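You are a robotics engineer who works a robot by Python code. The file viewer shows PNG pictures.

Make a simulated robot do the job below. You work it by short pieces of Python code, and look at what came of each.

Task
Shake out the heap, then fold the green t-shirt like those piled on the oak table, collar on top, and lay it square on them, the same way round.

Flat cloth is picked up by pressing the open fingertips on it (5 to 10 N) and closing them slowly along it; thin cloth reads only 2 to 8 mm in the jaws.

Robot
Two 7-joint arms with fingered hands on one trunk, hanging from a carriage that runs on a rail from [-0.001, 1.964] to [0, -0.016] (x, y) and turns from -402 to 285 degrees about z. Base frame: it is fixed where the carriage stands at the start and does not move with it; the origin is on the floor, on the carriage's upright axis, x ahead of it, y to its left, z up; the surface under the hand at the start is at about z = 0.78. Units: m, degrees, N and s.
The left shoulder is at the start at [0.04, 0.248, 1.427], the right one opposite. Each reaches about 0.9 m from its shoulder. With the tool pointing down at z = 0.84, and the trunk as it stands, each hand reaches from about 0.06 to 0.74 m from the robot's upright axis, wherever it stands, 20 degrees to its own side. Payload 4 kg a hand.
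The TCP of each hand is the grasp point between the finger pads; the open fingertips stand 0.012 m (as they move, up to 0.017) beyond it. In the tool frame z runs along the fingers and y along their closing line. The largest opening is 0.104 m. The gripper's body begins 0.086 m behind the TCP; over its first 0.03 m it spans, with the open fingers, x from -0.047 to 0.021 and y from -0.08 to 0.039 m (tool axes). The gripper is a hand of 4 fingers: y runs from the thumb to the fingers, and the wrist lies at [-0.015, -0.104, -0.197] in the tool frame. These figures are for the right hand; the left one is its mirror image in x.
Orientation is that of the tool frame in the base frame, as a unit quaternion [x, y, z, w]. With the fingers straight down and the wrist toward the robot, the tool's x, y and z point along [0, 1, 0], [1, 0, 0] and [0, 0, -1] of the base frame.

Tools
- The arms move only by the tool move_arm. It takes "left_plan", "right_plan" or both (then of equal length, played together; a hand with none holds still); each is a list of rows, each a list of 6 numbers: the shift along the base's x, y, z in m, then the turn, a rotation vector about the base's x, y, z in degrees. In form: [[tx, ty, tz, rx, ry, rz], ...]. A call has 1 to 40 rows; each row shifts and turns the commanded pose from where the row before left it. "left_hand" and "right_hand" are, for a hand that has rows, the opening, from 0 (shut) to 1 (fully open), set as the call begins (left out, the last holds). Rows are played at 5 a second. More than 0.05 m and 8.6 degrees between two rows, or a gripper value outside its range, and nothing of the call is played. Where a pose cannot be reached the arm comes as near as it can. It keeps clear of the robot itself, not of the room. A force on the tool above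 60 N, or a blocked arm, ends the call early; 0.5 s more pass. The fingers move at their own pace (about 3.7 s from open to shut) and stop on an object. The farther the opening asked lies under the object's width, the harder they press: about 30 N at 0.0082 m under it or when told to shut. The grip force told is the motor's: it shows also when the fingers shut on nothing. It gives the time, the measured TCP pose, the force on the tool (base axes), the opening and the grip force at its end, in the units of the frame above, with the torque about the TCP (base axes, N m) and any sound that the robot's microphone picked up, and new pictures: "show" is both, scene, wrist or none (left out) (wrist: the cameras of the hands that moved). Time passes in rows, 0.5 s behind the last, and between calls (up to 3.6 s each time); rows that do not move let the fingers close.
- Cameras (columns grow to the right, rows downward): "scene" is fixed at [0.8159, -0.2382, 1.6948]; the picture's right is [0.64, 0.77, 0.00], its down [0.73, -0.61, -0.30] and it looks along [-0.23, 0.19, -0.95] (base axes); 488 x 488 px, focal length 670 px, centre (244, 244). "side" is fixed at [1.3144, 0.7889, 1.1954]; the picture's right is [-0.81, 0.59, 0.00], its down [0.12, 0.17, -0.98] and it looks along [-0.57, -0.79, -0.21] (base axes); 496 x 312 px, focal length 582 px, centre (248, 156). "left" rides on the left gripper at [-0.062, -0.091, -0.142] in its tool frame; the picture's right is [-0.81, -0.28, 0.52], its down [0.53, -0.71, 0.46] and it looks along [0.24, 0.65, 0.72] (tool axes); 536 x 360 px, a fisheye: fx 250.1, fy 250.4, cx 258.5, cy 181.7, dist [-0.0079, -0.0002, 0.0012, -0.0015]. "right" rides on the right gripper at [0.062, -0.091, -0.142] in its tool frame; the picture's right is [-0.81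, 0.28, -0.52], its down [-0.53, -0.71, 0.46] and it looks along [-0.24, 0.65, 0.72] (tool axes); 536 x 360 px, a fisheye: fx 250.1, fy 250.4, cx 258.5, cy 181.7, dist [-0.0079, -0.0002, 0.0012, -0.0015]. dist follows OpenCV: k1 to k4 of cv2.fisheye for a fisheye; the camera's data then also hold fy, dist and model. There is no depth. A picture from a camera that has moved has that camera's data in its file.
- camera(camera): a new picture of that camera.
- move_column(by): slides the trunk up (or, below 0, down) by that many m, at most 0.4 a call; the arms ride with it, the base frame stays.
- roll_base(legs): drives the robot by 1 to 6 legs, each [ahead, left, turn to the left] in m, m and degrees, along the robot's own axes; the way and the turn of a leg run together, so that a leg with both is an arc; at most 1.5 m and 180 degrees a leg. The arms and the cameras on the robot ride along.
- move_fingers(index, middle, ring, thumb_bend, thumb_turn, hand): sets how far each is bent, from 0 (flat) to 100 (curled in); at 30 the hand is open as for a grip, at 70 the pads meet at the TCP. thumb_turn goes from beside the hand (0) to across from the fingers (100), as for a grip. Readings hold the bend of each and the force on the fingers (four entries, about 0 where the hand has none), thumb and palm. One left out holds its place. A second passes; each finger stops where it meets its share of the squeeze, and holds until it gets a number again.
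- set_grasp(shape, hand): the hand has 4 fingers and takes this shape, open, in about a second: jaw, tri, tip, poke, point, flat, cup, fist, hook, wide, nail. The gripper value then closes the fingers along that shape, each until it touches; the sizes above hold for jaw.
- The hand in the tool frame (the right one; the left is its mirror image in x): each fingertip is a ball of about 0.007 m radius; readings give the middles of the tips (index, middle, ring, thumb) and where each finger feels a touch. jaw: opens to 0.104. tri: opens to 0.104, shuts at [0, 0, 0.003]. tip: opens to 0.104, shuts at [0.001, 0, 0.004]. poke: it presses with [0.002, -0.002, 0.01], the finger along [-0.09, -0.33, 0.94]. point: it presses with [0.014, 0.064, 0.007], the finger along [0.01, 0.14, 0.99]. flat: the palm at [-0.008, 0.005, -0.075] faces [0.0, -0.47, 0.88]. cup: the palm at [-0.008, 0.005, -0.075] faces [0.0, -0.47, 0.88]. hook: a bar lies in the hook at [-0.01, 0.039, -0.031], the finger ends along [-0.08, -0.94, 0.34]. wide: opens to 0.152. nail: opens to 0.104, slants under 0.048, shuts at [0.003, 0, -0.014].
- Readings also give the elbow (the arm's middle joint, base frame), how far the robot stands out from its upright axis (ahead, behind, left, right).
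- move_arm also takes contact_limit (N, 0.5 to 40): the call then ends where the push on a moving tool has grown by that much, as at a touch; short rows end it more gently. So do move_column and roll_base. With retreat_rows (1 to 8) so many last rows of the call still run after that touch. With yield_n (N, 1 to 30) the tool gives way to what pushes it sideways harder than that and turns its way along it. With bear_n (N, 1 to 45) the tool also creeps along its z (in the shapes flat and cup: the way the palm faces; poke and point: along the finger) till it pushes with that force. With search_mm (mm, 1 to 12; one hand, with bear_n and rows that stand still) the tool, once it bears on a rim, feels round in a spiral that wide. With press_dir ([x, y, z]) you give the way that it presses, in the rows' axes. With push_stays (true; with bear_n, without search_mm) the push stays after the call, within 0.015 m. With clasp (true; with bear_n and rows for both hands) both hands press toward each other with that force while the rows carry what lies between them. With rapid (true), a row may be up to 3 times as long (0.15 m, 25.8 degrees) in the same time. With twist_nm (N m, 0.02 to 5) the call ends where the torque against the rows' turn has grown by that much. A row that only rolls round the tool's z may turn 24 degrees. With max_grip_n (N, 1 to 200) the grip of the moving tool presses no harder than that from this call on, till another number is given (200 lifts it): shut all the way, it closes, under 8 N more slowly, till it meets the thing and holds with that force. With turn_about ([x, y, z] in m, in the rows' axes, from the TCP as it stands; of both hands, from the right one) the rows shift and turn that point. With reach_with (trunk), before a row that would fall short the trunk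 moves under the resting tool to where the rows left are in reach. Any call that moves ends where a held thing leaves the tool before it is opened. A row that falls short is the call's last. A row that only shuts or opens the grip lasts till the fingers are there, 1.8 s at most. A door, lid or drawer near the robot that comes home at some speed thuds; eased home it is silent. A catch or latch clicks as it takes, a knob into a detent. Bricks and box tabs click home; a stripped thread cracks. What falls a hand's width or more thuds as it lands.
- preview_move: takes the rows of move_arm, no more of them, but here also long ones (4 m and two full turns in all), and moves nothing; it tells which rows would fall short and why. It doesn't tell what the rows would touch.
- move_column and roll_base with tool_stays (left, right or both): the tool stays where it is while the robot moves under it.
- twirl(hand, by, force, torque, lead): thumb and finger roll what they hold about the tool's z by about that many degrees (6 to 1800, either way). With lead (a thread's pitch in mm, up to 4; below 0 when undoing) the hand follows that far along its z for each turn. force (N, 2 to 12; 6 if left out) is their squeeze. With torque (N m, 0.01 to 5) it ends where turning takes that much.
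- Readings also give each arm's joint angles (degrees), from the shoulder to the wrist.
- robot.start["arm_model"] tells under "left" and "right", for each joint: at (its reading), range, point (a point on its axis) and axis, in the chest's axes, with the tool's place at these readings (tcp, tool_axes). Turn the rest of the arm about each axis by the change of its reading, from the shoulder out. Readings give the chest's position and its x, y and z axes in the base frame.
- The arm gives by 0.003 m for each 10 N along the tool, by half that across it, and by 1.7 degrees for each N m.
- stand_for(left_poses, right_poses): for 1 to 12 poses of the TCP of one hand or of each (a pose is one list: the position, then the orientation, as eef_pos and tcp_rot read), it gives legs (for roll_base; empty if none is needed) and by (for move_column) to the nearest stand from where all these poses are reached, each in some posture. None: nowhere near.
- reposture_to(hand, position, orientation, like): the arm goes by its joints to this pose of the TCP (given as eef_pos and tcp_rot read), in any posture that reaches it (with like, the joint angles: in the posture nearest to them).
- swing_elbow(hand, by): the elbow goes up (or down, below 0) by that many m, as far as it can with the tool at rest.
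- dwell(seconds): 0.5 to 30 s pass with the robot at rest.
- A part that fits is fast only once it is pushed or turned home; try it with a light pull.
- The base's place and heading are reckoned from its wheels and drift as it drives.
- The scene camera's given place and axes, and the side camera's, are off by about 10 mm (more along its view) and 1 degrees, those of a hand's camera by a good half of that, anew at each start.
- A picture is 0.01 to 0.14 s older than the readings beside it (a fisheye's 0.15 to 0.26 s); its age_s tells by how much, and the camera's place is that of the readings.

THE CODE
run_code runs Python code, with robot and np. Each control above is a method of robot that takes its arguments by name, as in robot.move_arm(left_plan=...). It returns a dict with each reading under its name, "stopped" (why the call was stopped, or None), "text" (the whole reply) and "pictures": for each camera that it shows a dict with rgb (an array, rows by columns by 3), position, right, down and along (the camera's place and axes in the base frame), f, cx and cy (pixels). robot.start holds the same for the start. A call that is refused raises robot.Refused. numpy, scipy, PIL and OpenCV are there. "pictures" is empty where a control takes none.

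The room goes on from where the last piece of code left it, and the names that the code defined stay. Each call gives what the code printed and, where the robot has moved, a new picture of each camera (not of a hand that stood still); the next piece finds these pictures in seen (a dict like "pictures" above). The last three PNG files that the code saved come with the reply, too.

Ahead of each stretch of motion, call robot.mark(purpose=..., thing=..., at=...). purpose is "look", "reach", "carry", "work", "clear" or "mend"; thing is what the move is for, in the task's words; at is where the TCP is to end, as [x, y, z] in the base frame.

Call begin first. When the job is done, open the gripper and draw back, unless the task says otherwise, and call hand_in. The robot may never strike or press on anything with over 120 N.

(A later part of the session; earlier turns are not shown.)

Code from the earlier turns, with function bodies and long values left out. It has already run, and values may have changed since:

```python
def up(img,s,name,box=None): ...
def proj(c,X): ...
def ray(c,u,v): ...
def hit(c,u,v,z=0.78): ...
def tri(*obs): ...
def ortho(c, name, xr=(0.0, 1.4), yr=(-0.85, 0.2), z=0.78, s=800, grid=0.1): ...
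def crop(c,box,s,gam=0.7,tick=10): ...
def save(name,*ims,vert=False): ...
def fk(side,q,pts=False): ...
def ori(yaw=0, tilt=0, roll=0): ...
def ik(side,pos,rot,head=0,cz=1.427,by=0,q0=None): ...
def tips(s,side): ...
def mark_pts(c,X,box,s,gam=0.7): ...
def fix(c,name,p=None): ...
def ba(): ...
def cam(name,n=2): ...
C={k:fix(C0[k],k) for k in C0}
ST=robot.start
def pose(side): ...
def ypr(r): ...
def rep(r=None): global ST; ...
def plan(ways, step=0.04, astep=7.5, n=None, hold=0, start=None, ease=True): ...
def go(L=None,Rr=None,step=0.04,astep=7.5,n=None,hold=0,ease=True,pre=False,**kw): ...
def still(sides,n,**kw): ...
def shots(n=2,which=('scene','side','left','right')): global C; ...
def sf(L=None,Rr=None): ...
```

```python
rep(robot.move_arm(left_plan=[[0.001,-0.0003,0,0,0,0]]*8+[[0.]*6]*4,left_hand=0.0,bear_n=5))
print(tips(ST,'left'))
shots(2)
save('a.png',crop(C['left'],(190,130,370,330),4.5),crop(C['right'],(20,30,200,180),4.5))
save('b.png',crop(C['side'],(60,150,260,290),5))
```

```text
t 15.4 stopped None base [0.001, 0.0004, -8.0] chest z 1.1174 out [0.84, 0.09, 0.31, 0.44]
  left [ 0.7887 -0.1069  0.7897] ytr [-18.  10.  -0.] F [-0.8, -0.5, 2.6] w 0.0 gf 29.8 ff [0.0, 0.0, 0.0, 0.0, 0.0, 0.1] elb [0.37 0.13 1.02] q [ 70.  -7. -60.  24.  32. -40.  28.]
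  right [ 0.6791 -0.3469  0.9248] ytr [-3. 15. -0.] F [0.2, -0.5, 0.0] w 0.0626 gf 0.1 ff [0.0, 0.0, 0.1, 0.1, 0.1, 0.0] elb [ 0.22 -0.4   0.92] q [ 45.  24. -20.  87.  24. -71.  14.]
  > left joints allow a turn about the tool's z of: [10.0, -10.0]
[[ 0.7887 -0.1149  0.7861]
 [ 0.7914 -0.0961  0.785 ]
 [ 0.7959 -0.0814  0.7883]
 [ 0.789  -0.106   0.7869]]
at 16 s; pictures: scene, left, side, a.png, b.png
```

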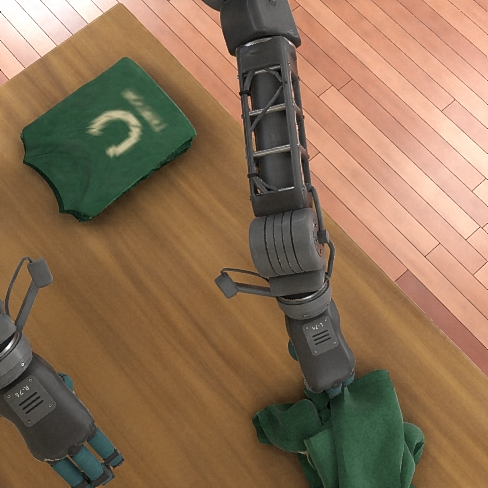

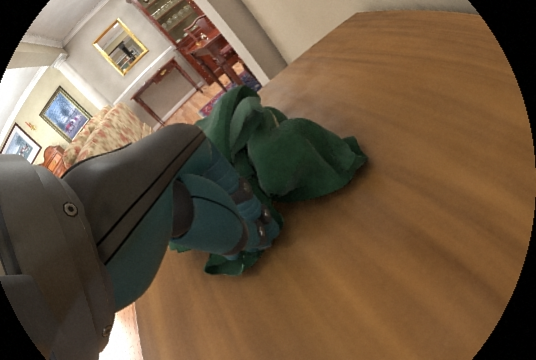

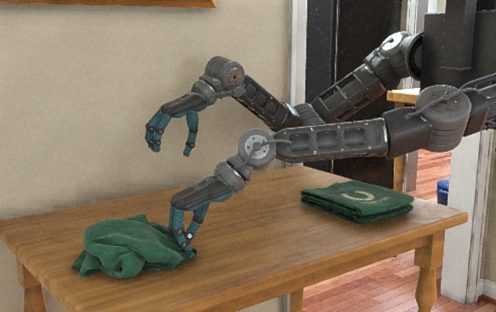

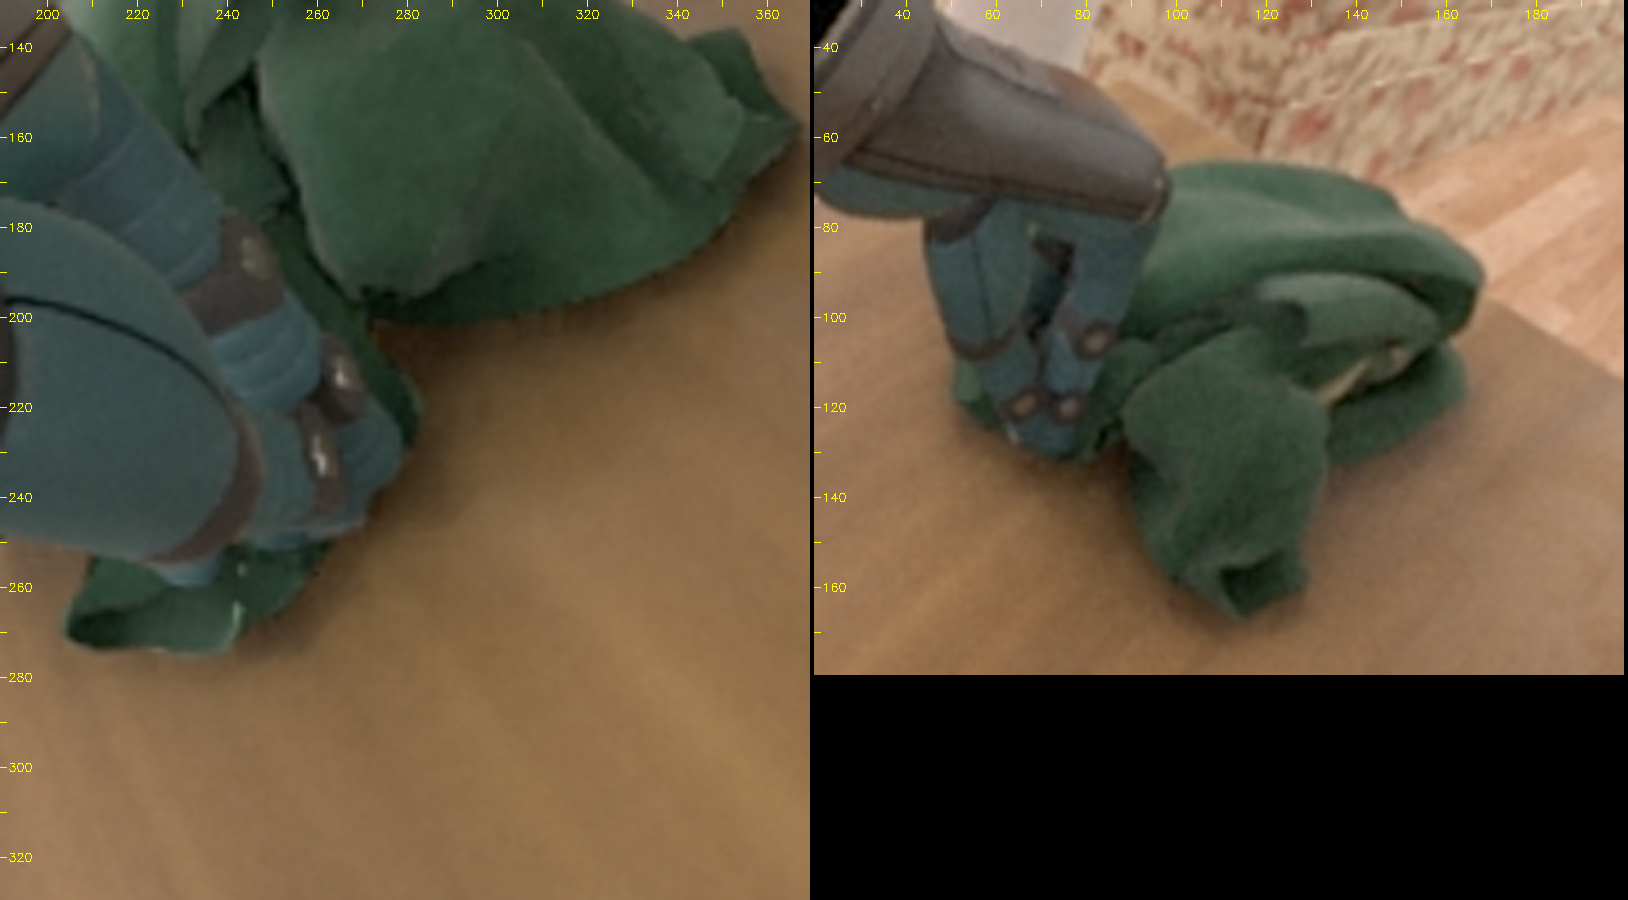

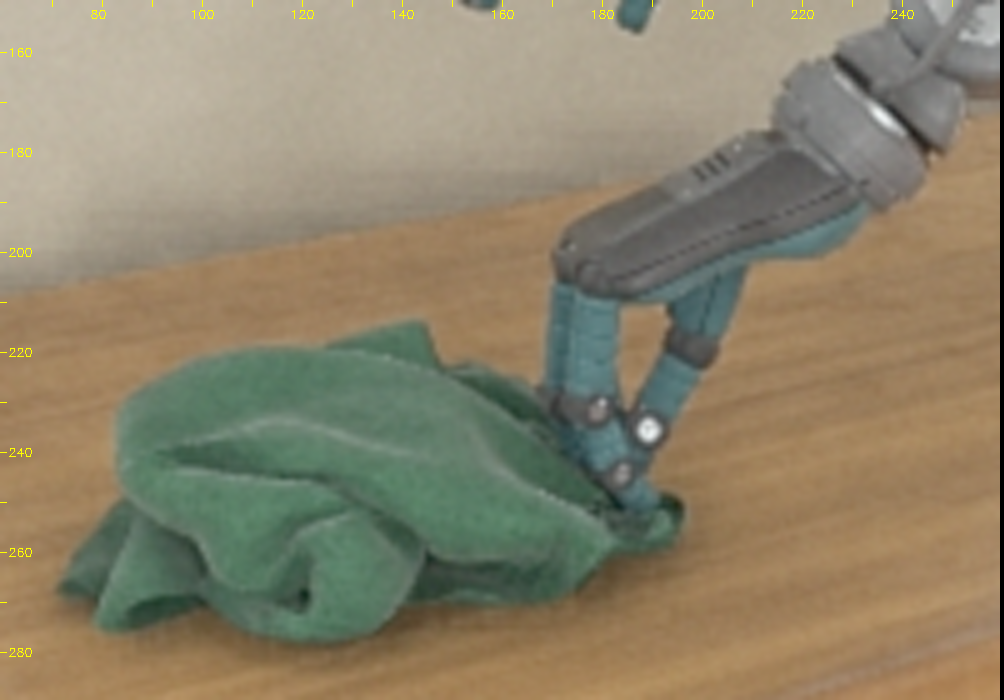

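```python
robot.mark(purpose='reach',thing='green t-shirt, second sleeve',at=[0.79,-0.176,0.795])
go(L=[([0.782,-0.098,0.815],None),([0.755,-0.055,0.835],ori(-22,12))],Rr=[([0.72,-0.29,0.905],None),([0.775,-0.205,0.875],ori(8,10))],step=0.025,right_hand=0.55)
shots(2)
save('a.png',crop(C['left'],(190,110,390,330),4),crop(C['right'],(100,60,330,280),4))
save('b.png',crop(C['side'],(60,150,260,290),5))
```

```text
t 17.9 stopped None base [0.001, 0.0004, -8.0] chest z 1.1174 out [0.86, 0.09, 0.39, 0.34]
  left [ 0.7542 -0.0546  0.8326] ytr [-22.  12.   0.] F [0.1, 0.1, 0.1] w 0.0 gf 2.7 ff [0.0, 0.1, 0.0, 0.1, 0.0, 0.0] elb [0.37 0.26 0.99] q [ 64.  15. -62.  63.  33. -52.  34.]
  right [ 0.7742 -0.2042  0.8758] ytr [ 8. 10. -0.] F [0.2, -0.5, -0.1] w 0.057 gf 0.1 ff [0.0, 0.0, 0.0, 0.1, 0.1, 0.1] elb [ 0.3  -0.3   0.99] q [ 62.   5. -33.  50.  27. -58.   7.]
  > left joints allow a turn about the tool's z of: [60.0, -70.0] | right joints allow a turn about the tool's z of: [60.0, -30.0]
at 18 s; pictures: scene, right, left, side, a.png, b.png
```

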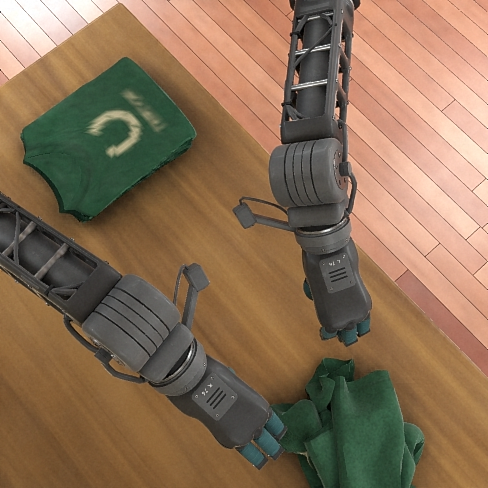

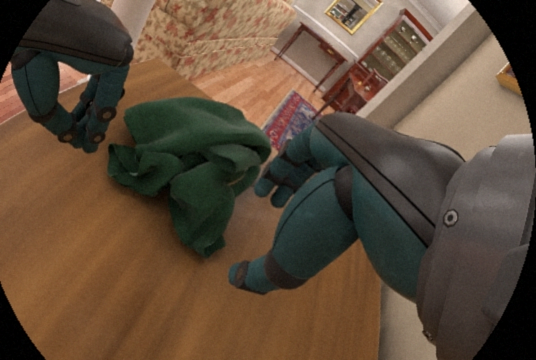

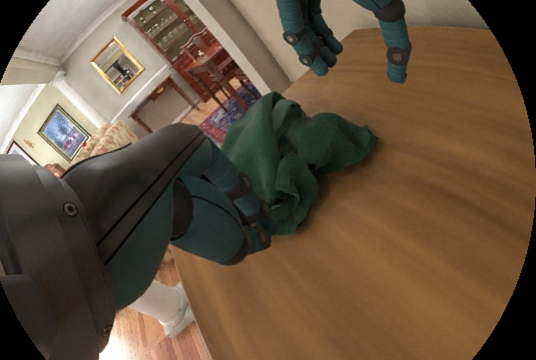

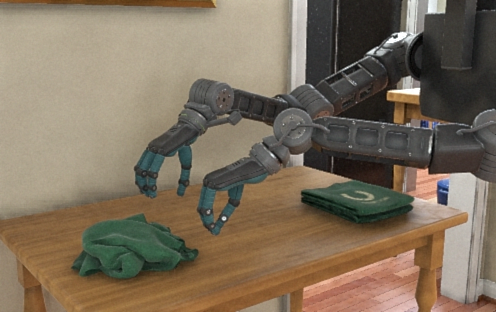

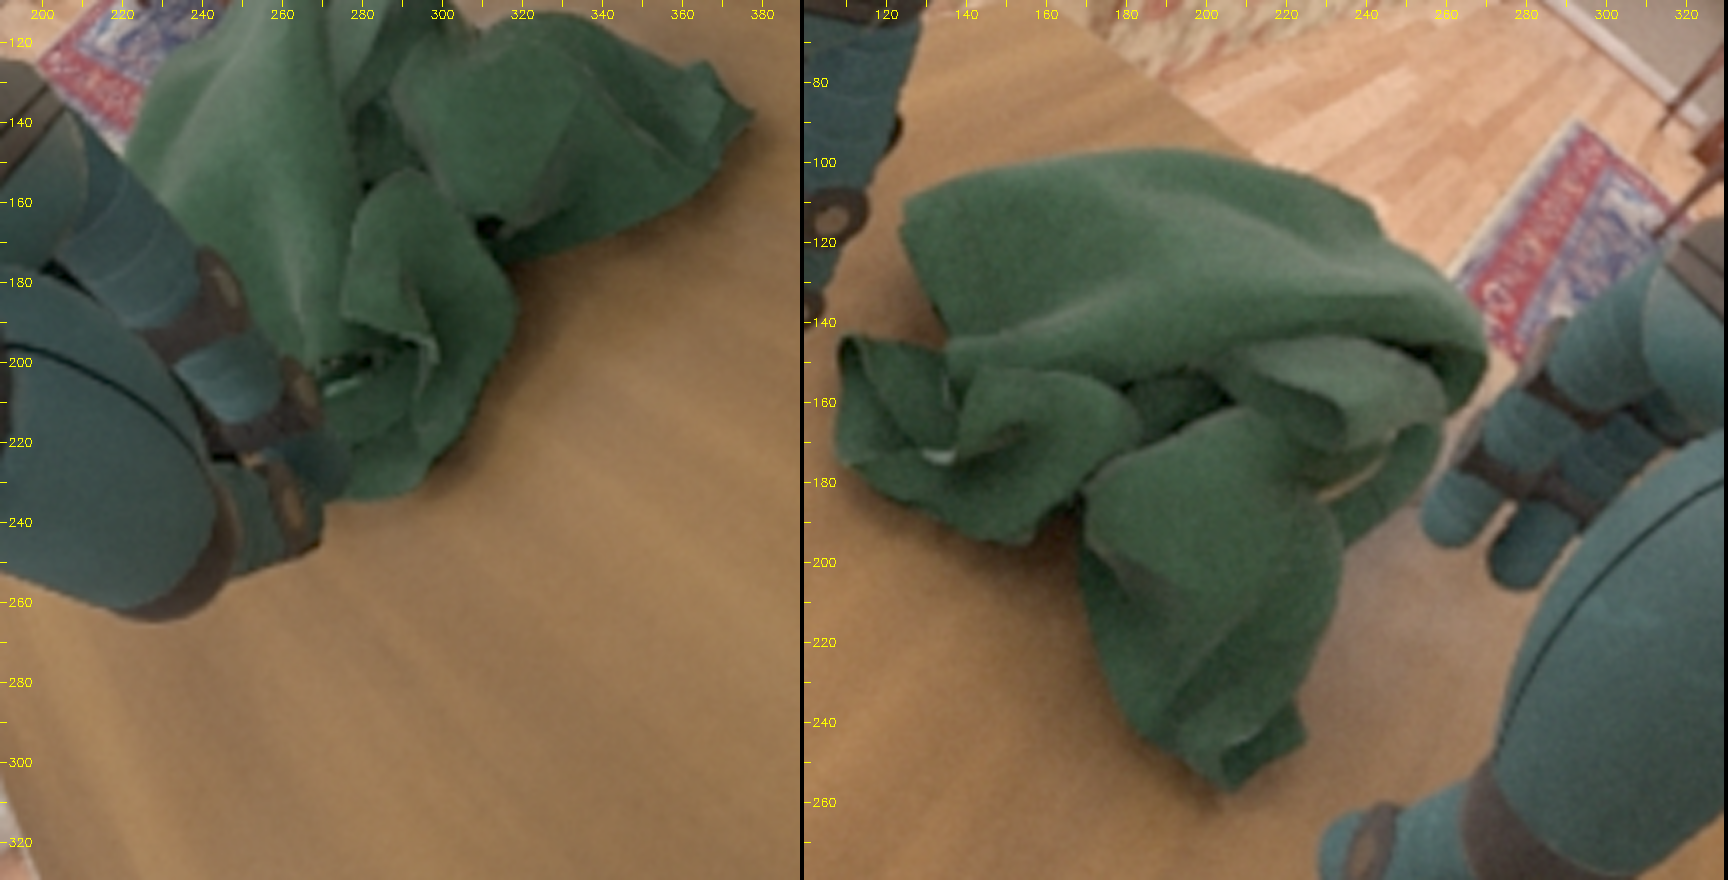

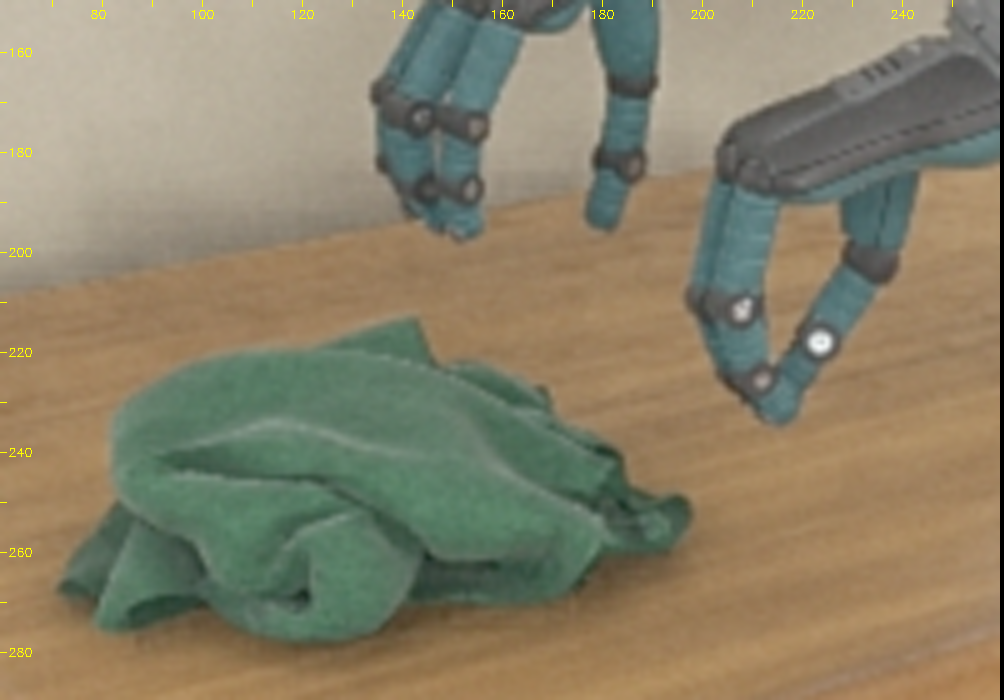

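```python
for head in [-8,-5]:
  for cz in [1.117,1.05]:
    for tilt in [0,5]:
      print(head,cz,tilt,'L',ik('left',[0.785,-0.095,0.79],ori(-22,tilt),head,cz),'R',ik('right',[0.795,-0.18,0.79],ori(5,tilt),head,cz))
go(Rr=[([0.795,-0.18,0.85],ori(5,2)),([0.795,-0.18,0.79],None)],pre=True)
save('a.png',ortho(C['scene'],None,(0.72,0.95),(-0.25,-0.0),z=0.80,s=3600,grid=0.02))
print(ST['left_fingertips'],ST['left_bend'],ST['right_fingertips'],ST['right_bend'])
```

```text
-8 1.117 0 L (0.008, 2.0, array([ 73., -14., -26.,  10.,  17., -45.,   6.]), array([0.37, 0.11, 1.05])) R (0.013, 3.1, array([ 73., -10., -22.,  10.,  18., -43.,   1.]), array([ 0.32, -0.23,  1.05]))
-8 1.117 5 L (0.0, 0.0, array([ 71., -13., -27.,  14.,  16., -43.,   7.]), array([0.36, 0.11, 1.04])) R (0.005, 1.1, array([ 73., -10., -21.,  11.,  16., -40.,   1.]), array([ 0.32, -0.23,  1.05]))
-8 1.05 0 L (0.003, 0.7, array([ 79., -14., -24.,  11.,  18., -52.,   6.]), array([0.37, 0.11, 1.02])) R (0.007, 1.8, array([ 79., -10., -21.,  11.,  18., -50.,   1.]), array([ 0.33, -0.23,  1.02]))
-8 1.05 5 L (0.0, 0.0, array([ 69.,  -9., -28.,  31.,  16., -56.,  10.]), array([0.37, 0.13, 0.96])) R (0.0, 0.0, array([ 73.,  -8., -22.,  21.,  17., -51.,   3.]), array([ 0.32, -0.24,  0.99]))
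-5 1.117 0 L (0.016, 3.8, array([ 73., -17., -27.,  10.,  17., -43.,   6.]), array([0.35, 0.11, 1.05])) R (0.005, 1.3, array([ 74.,  -7., -20.,  11.,  17., -45.,   1.]), array([ 0.34, -0.23,  1.05]))
-5 1.117 5 L (0.008, 1.7, array([ 72., -17., -27.,  10.,  16., -39.,   7.]), array([0.35, 0.11, 1.05])) R (0.0, 0.0, array([ 66.,  -4., -22.,  25.,  16., -47.,   4.]), array([ 0.33, -0.24,  1.01]))
-5 1.05 0 L (0.01, 2.5, array([ 79., -17., -25.,  10.,  18., -50.,   6.]), array([0.36, 0.11, 1.02])) R (0.0, 0.0, array([ 77.,  -6., -20.,  15.,  17., -54.,   1.]), array([ 0.34, -0.23,  1.01]))
-5 1.05 5 L (0.001, 0.3, array([ 78., -17., -25.,  11.,  17., -47.,   6.]), array([0.36, 0.11, 1.01])) R (0.0, 0.0, array([ 67.,  -2., -23.,  35.,  17., -58.,   6.]), array([ 0.33, -0.26,  0.95]))
right hand would fall short: row 2, 3 (row 2: the arm is stretched; short by 0.008 m and 1.0 degrees; no clear posture reaches the last pose from here; with reach_with the robot looks for a place from which the rows are in reach)
right fingertips at the last pose, as now bent (base frame): [[0.831, -0.171, 0.787], [0.832, -0.188, 0.787], [0.834, -0.204, 0.791], [0.76, -0.184, 0.785]]
[[-0.007, 0.0043, 0.0051], [0.0119, 0.0025, 0.0041], [0.0269, 0.0033, 0.0016], [0.0006, -0.0029, 0.002]] [68.0, 71.0, 71.0, 71.0, 100.0] [[0.0052, 0.0358, 0.0038], [-0.0106, 0.0355, 0.0039], [-0.0274, 0.0358, 0.0002], [0.0001, -0.0365, 0.003]] [48.0, 48.0, 48.0, 48.0, 100.0]
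at 18 s; pictures: scene, side, a.png
```

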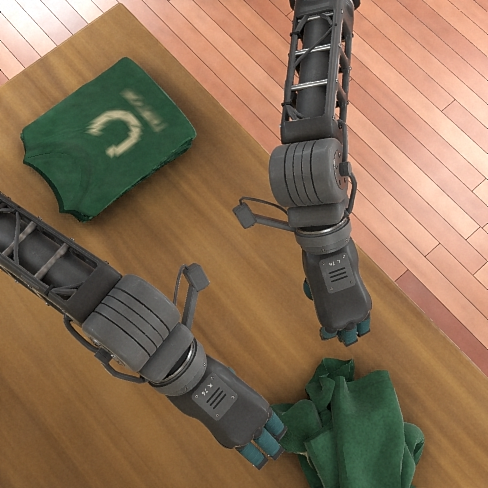

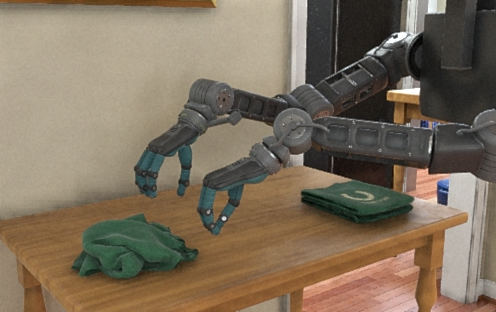

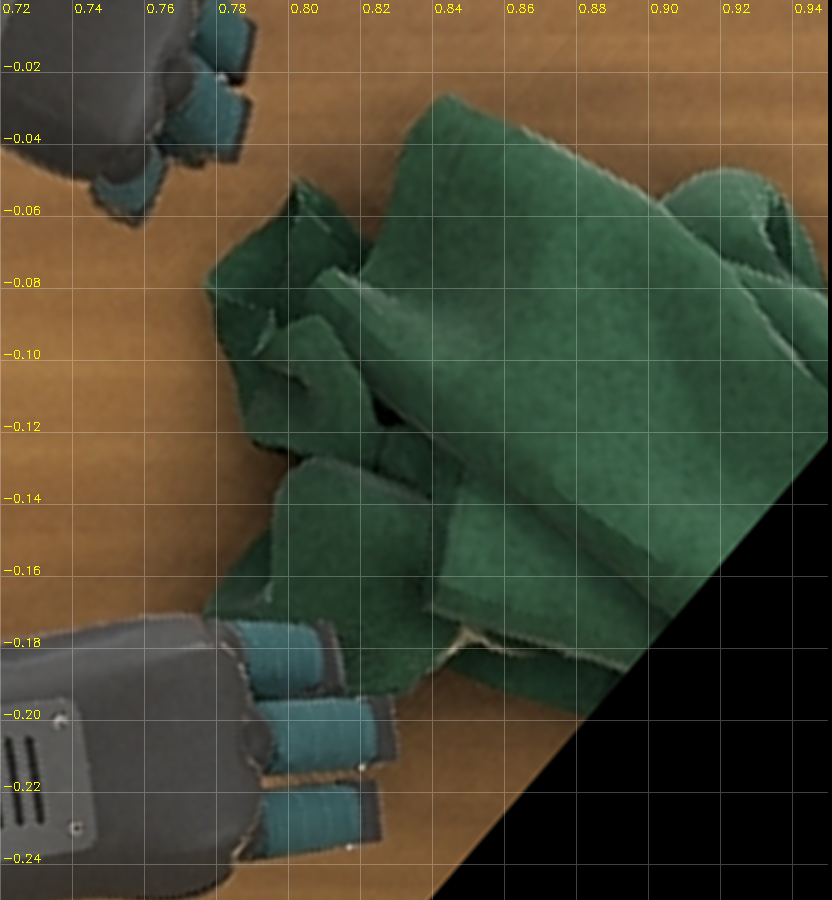

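```python
go(L=[([0.755,-0.055,0.895],ori(-22,6))],Rr=[([0.79,-0.178,0.872],ori(5,3))],step=0.025,left_hand=0.55,right_hand=0.62)
rep(robot.move_column(by=-0.06))
go(Rr=[([0.791,-0.178,0.796],None)],step=0.01)
still(['right'],5,bear_n=7)
print(tips(ST,'right'))
shots(2)
save('a.png',crop(C['left'],(250,60,450,260),4),crop(C['right'],(130,100,350,320),4))
```

```text
t 19.2 stopped None base [0.001, 0.0004, -8.0] chest z 1.1174 out [0.88, 0.09, 0.38, 0.31]
  left [ 0.7549 -0.0552  0.895 ] ytr [-22.   6.  -0.] F [0.2, -0.1, -0.4] w 0.057 gf 0.1 ff [0.1, 0.1, 0.0, 0.1, 0.0, 0.0] elb [0.39 0.24 1.03] q [ 71.  12. -59.  59.  42. -62.  27.]
  right [ 0.7898 -0.1789  0.8715] ytr [5. 3. 0.] F [0.0, -0.9, 0.3] w 0.0645 gf 0.0 ff [0.0, 0.0, 0.0, 0.1, 0.0, 0.1] elb [ 0.33 -0.25  1.06] q [ 75.  -6. -33.  22.  27. -54.   5.]
  > left joints allow a turn about the tool's z of: [50.0, -40.0] | right joints allow a turn about the tool's z of: [20.0, -10.0]
t 20.7 stopped None base [0.001, 0.0004, -7.9] chest z 1.0576 out [0.88, 0.09, 0.38, 0.31]
  left [ 0.7551 -0.0553  0.8367] ytr [-22.   6.  -0.] F [-0.3, -0.1, -0.1] w 0.057 gf 0.1 ff [0.1, 0.0, 0.1, 0.0, 0.0, 0.0] elb [0.39 0.24 0.97] q [ 71.  12. -60.  59.  42. -62.  28.]
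  right [ 0.7913 -0.179   0.8125] ytr [5. 3. 0.] F [0.2, -0.3, 0.6] w 0.0645 gf 0.2 ff [0.1, 0.0, 0.0, 0.1, 0.0, 0.0] elb [ 0.33 -0.25  1.  ] q [ 76.  -5. -38.  22.  32. -54.   6.]
t 21.6 stopped None base [0.001, 0.0004, -8.0] chest z 1.0579 out [0.88, 0.09, 0.38, 0.31]
  left [ 0.7555 -0.0559  0.836 ] ytr [-22.   6.  -0.] F [-0.6, -0.3, -0.2] w 0.057 gf 0.1 ff [0.0, 0.0, 0.0, 0.0, 0.0, 0.1] elb [0.39 0.24 0.97] q [ 71.  12. -60.  59.  42. -62.  28.]
  right [ 0.7927 -0.1774  0.801 ] ytr [5. 4. 0.] F [-2.0, -1.6, 8.7] w 0.0639 gf 0.1 ff [0.1, 0.1, 0.1, 0.1, 0.0, 0.0] elb [ 0.33 -0.25  1.  ] q [ 75.  -5. -38.  21.  32. -52.   6.]
  > right joints allow a turn about the tool's z of: [20.0, 0.0]
t 23.1 stopped None base [0.001, 0.0004, -8.0] chest z 1.0577 out [0.88, 0.09, 0.38, 0.31]
  left [ 0.7553 -0.0556  0.836 ] ytr [-22.   6.  -0.] F [-0.5, -0.1, -0.1] w 0.057 gf 0.1 ff [0.0, 0.1, 0.1, 0.1, 0.0, 0.0] elb [0.39 0.24 0.97] q [ 71.  12. -60.  59.  42. -62.  28.]
  right [ 0.7924 -0.1777  0.8014] ytr [5. 4. 0.] F [-1.6, -1.0, 6.9] w 0.066 gf 0.0 ff [0.1, 0.0, 0.0, 0.0, 0.0, 0.1] elb [ 0.33 -0.25  1.  ] q [ 75.  -5. -38.  21.  32. -52.   6.]
  > right joints allow a turn about the tool's z of: [20.0, 0.0]
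[[ 0.8321 -0.1679  0.8005]
 [ 0.8335 -0.1849  0.8007]
 [ 0.8347 -0.2005  0.8037]
 [ 0.7533 -0.1818  0.7952]]
at 23 s; pictures: scene, right, left, side, a.png
```

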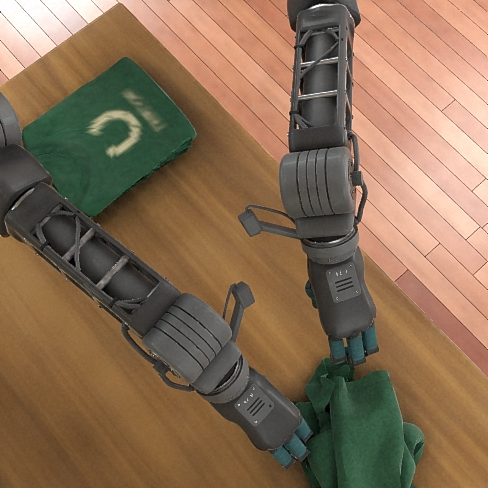

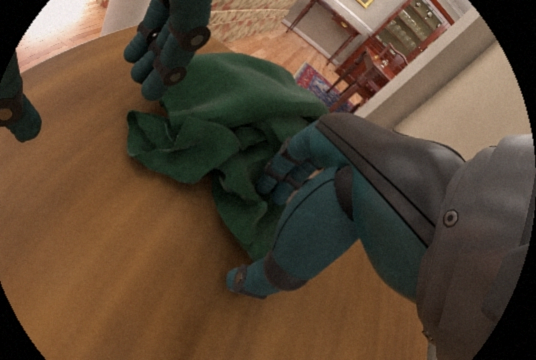

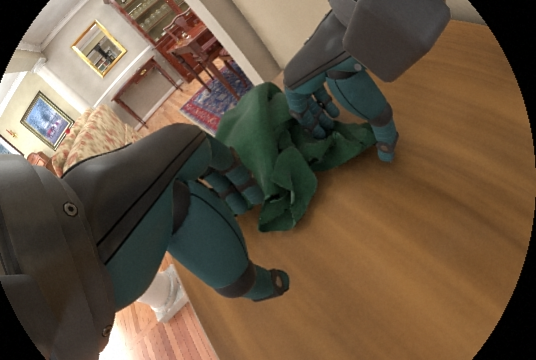

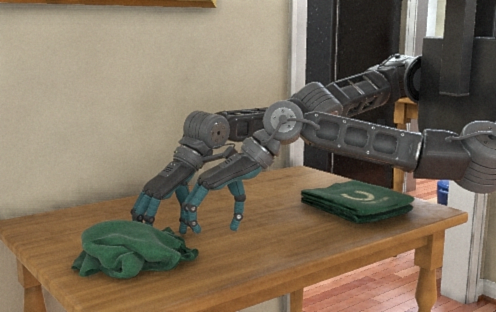

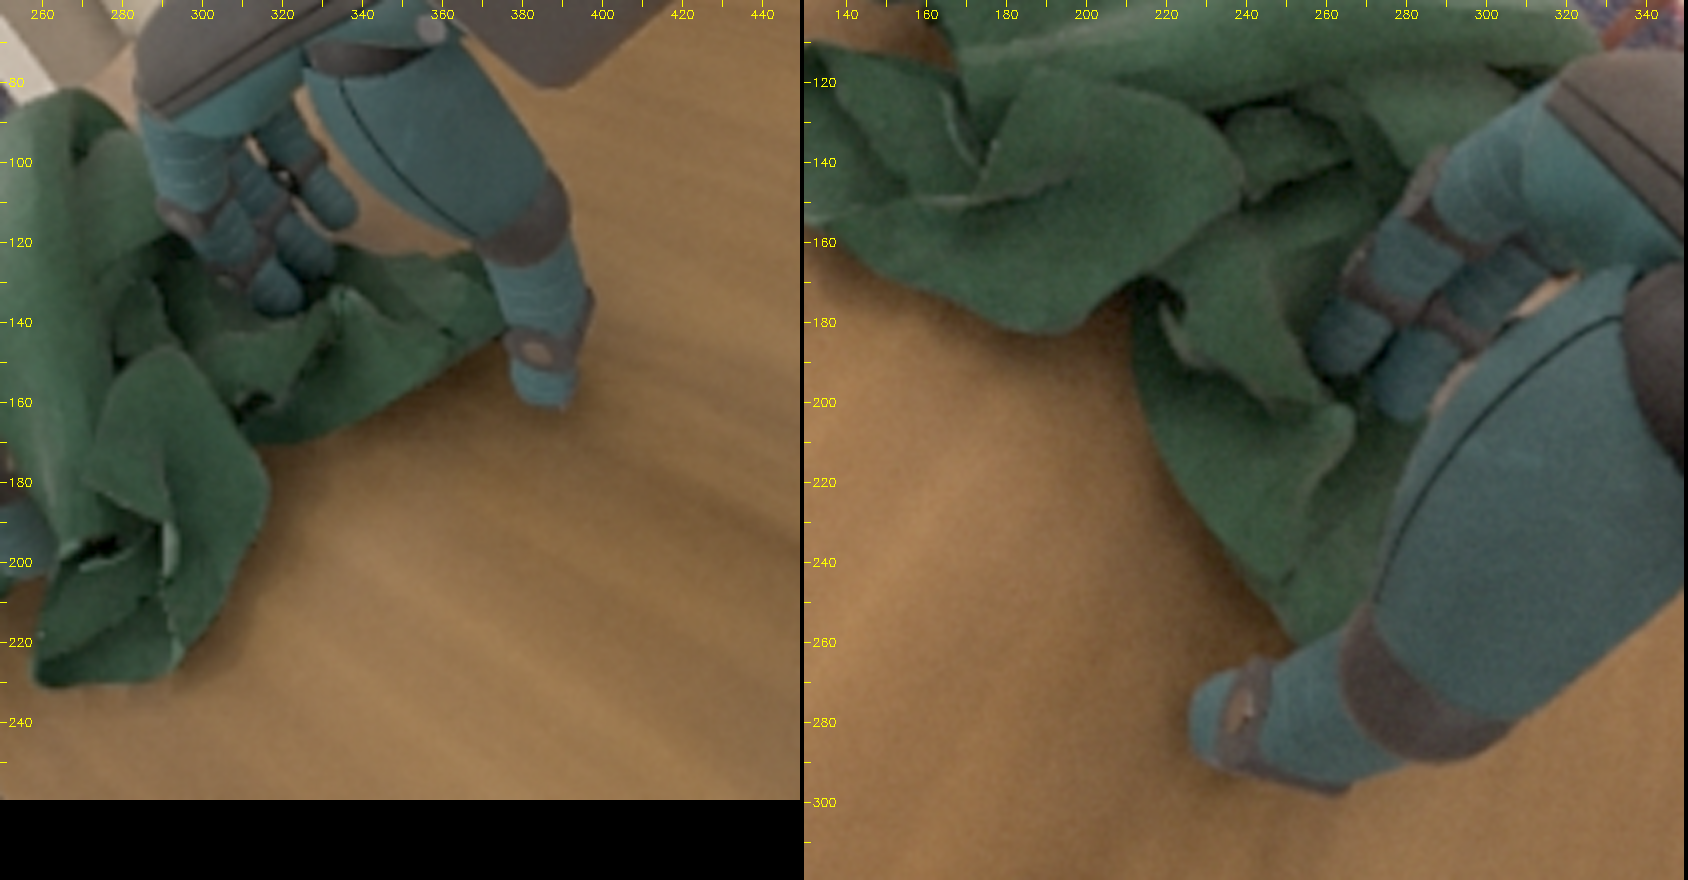

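```python
for h in [0.36,0.16,0.0]:
    still(['right'],5,bear_n=7,right_hand=h)
print(tips(ST,'right'))
shots(2)
save('a.png',crop(C['left'],(250,60,450,260),4),crop(C['right'],(130,100,350,320),4))
```

```text
t 25.5 stopped None base [0.001, 0.0004, -8.0] chest z 1.0577 out [0.87, 0.09, 0.38, 0.31]
  left [ 0.7559 -0.0556  0.8362] ytr [-22.   6.  -0.] F [-0.5, 0.3, 0.0] w 0.057 gf 0.0 ff [0.0, 0.1, 0.0, 0.0, 0.0, 0.1] elb [0.39 0.24 0.97] q [ 71.  12. -60.  59.  42. -62.  28.]
  right [ 0.7934 -0.1774  0.8024] ytr [5. 4. 0.] F [0.6, -1.1, 7.6] w 0.0236 gf 1.3 ff [0.0, 0.0, 0.0, 0.0, 0.0, 0.1] elb [ 0.33 -0.24  1.  ] q [ 76.  -6. -38.  20.  32. -51.   6.]
  > right joints allow a turn about the tool's z of: [20.0, 0.0]
t 27.3 stopped None base [0.001, 0.0004, -7.9] chest z 1.0578 out [0.86, 0.09, 0.38, 0.31]
  left [ 0.756  -0.0555  0.8363] ytr [-22.   6.  -0.] F [-0.6, 0.3, 0.0] w 0.057 gf 0.1 ff [0.0, 0.0, 0.1, 0.0, 0.0, 0.0] elb [0.39 0.24 0.97] q [ 71.  12. -60.  59.  42. -62.  28.]
  right [ 0.7931 -0.1774  0.8021] ytr [5. 4. 0.] F [0.6, -0.3, 8.5] w 0.013 gf 1.7 ff [0.1, 0.1, 0.0, 0.0, 0.0, 0.0] elb [ 0.33 -0.25  1.  ] q [ 76.  -6. -38.  20.  32. -52.   6.]
  > right joints allow a turn about the tool's z of: [20.0, 0.0]
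t 28.7 stopped None base [0.001, 0.0004, -8.0] chest z 1.0578 out [0.86, 0.09, 0.38, 0.31]
  left [ 0.7557 -0.0554  0.8362] ytr [-22.   6.  -0.] F [-0.6, 0.2, -0.1] w 0.057 gf 0.0 ff [0.0, 0.1, 0.0, 0.1, 0.0, 0.0] elb [0.39 0.24 0.97] q [ 71.  12. -60.  59.  42. -62.  28.]
  right [ 0.7926 -0.1773  0.8015] ytr [5. 4. 0.] F [0.6, -0.1, 6.7] w 0.0084 gf 30.1 ff [0.1, 0.0, 0.0, 0.0, 0.1, 0.0] elb [ 0.33 -0.24  1.  ] q [ 76.  -6. -38.  20.  32. -52.   6.]
  > right joints allow a turn about the tool's z of: [20.0, 0.0]
[[ 0.8041 -0.1755  0.7992]
 [ 0.8051 -0.1864  0.7996]
 [ 0.8015 -0.204   0.8019]
 [ 0.7874 -0.1778  0.8   ]]
at 29 s; pictures: scene, right, side, a.png
```

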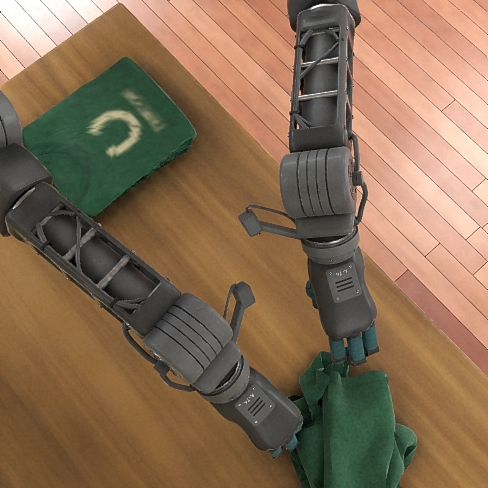

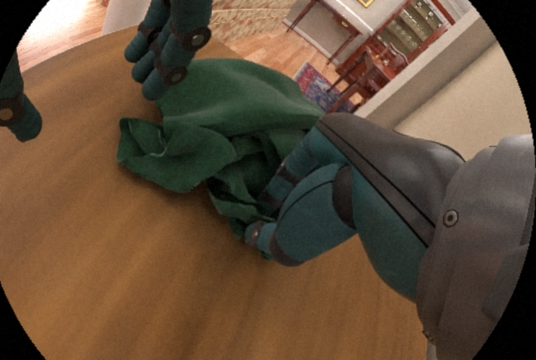

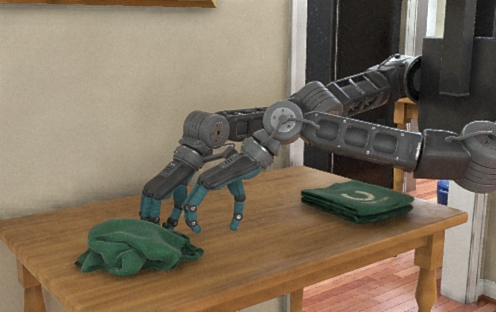

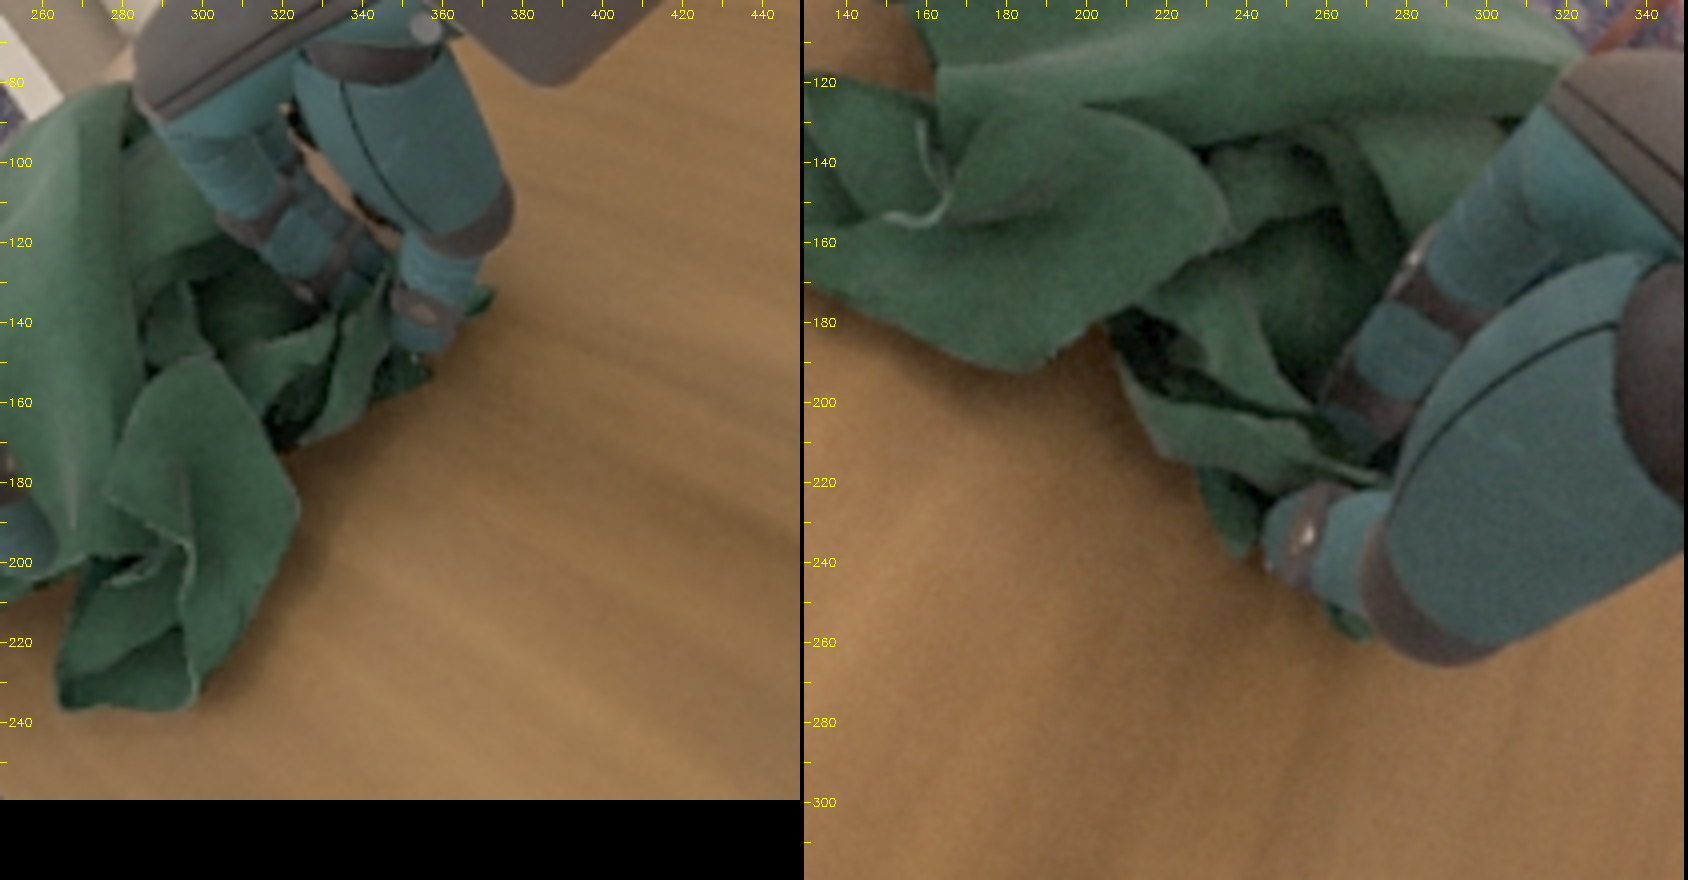

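```python
robot.mark(purpose='work',thing='green t-shirt, draw the held sleeve aside',at=[0.745,-0.215,0.825])
go(Rr=[([0.785,-0.182,0.815],None),([0.745,-0.215,0.825],ori(8,6))],step=0.02)
shots(2)
save('a.png',crop(C['left'],(230,60,450,280),4),crop(C['right'],(80,70,300,290),4))
save('b.png',ortho(C['scene'],None,(0.68,0.95),(-0.27,-0.0),z=0.80,s=3200,grid=0.02),crop(C['side'],(80,180,260,290),5))
```

```text
t 30.1 stopped None base [0.001, 0.0004, -7.9] chest z 1.0574 out [0.82, 0.09, 0.38, 0.38]
  left [ 0.7547 -0.0554  0.8357] ytr [-22.   6.  -0.] F [-0.5, 0.0, -0.2] w 0.057 gf 0.0 ff [0.0, 0.0, 0.0, 0.0, 0.0, 0.0] elb [0.39 0.24 0.97] q [ 71.  12. -60.  59.  42. -62.  28.]
  right [ 0.7425 -0.2153  0.8194] ytr [8. 5. 0.] F [0.4, -0.3, 0.3] w 0.0077 gf 30.2 ff [0.1, 0.0, 0.0, 0.1, 0.0, 0.1] elb [ 0.29 -0.34  0.93] q [ 62.  12. -41.  58.  34. -65.  12.]
  > right joints allow a turn about the tool's z of: [70.0, -40.0]
at 31 s; pictures: scene, right, side, a.png, b.png
```

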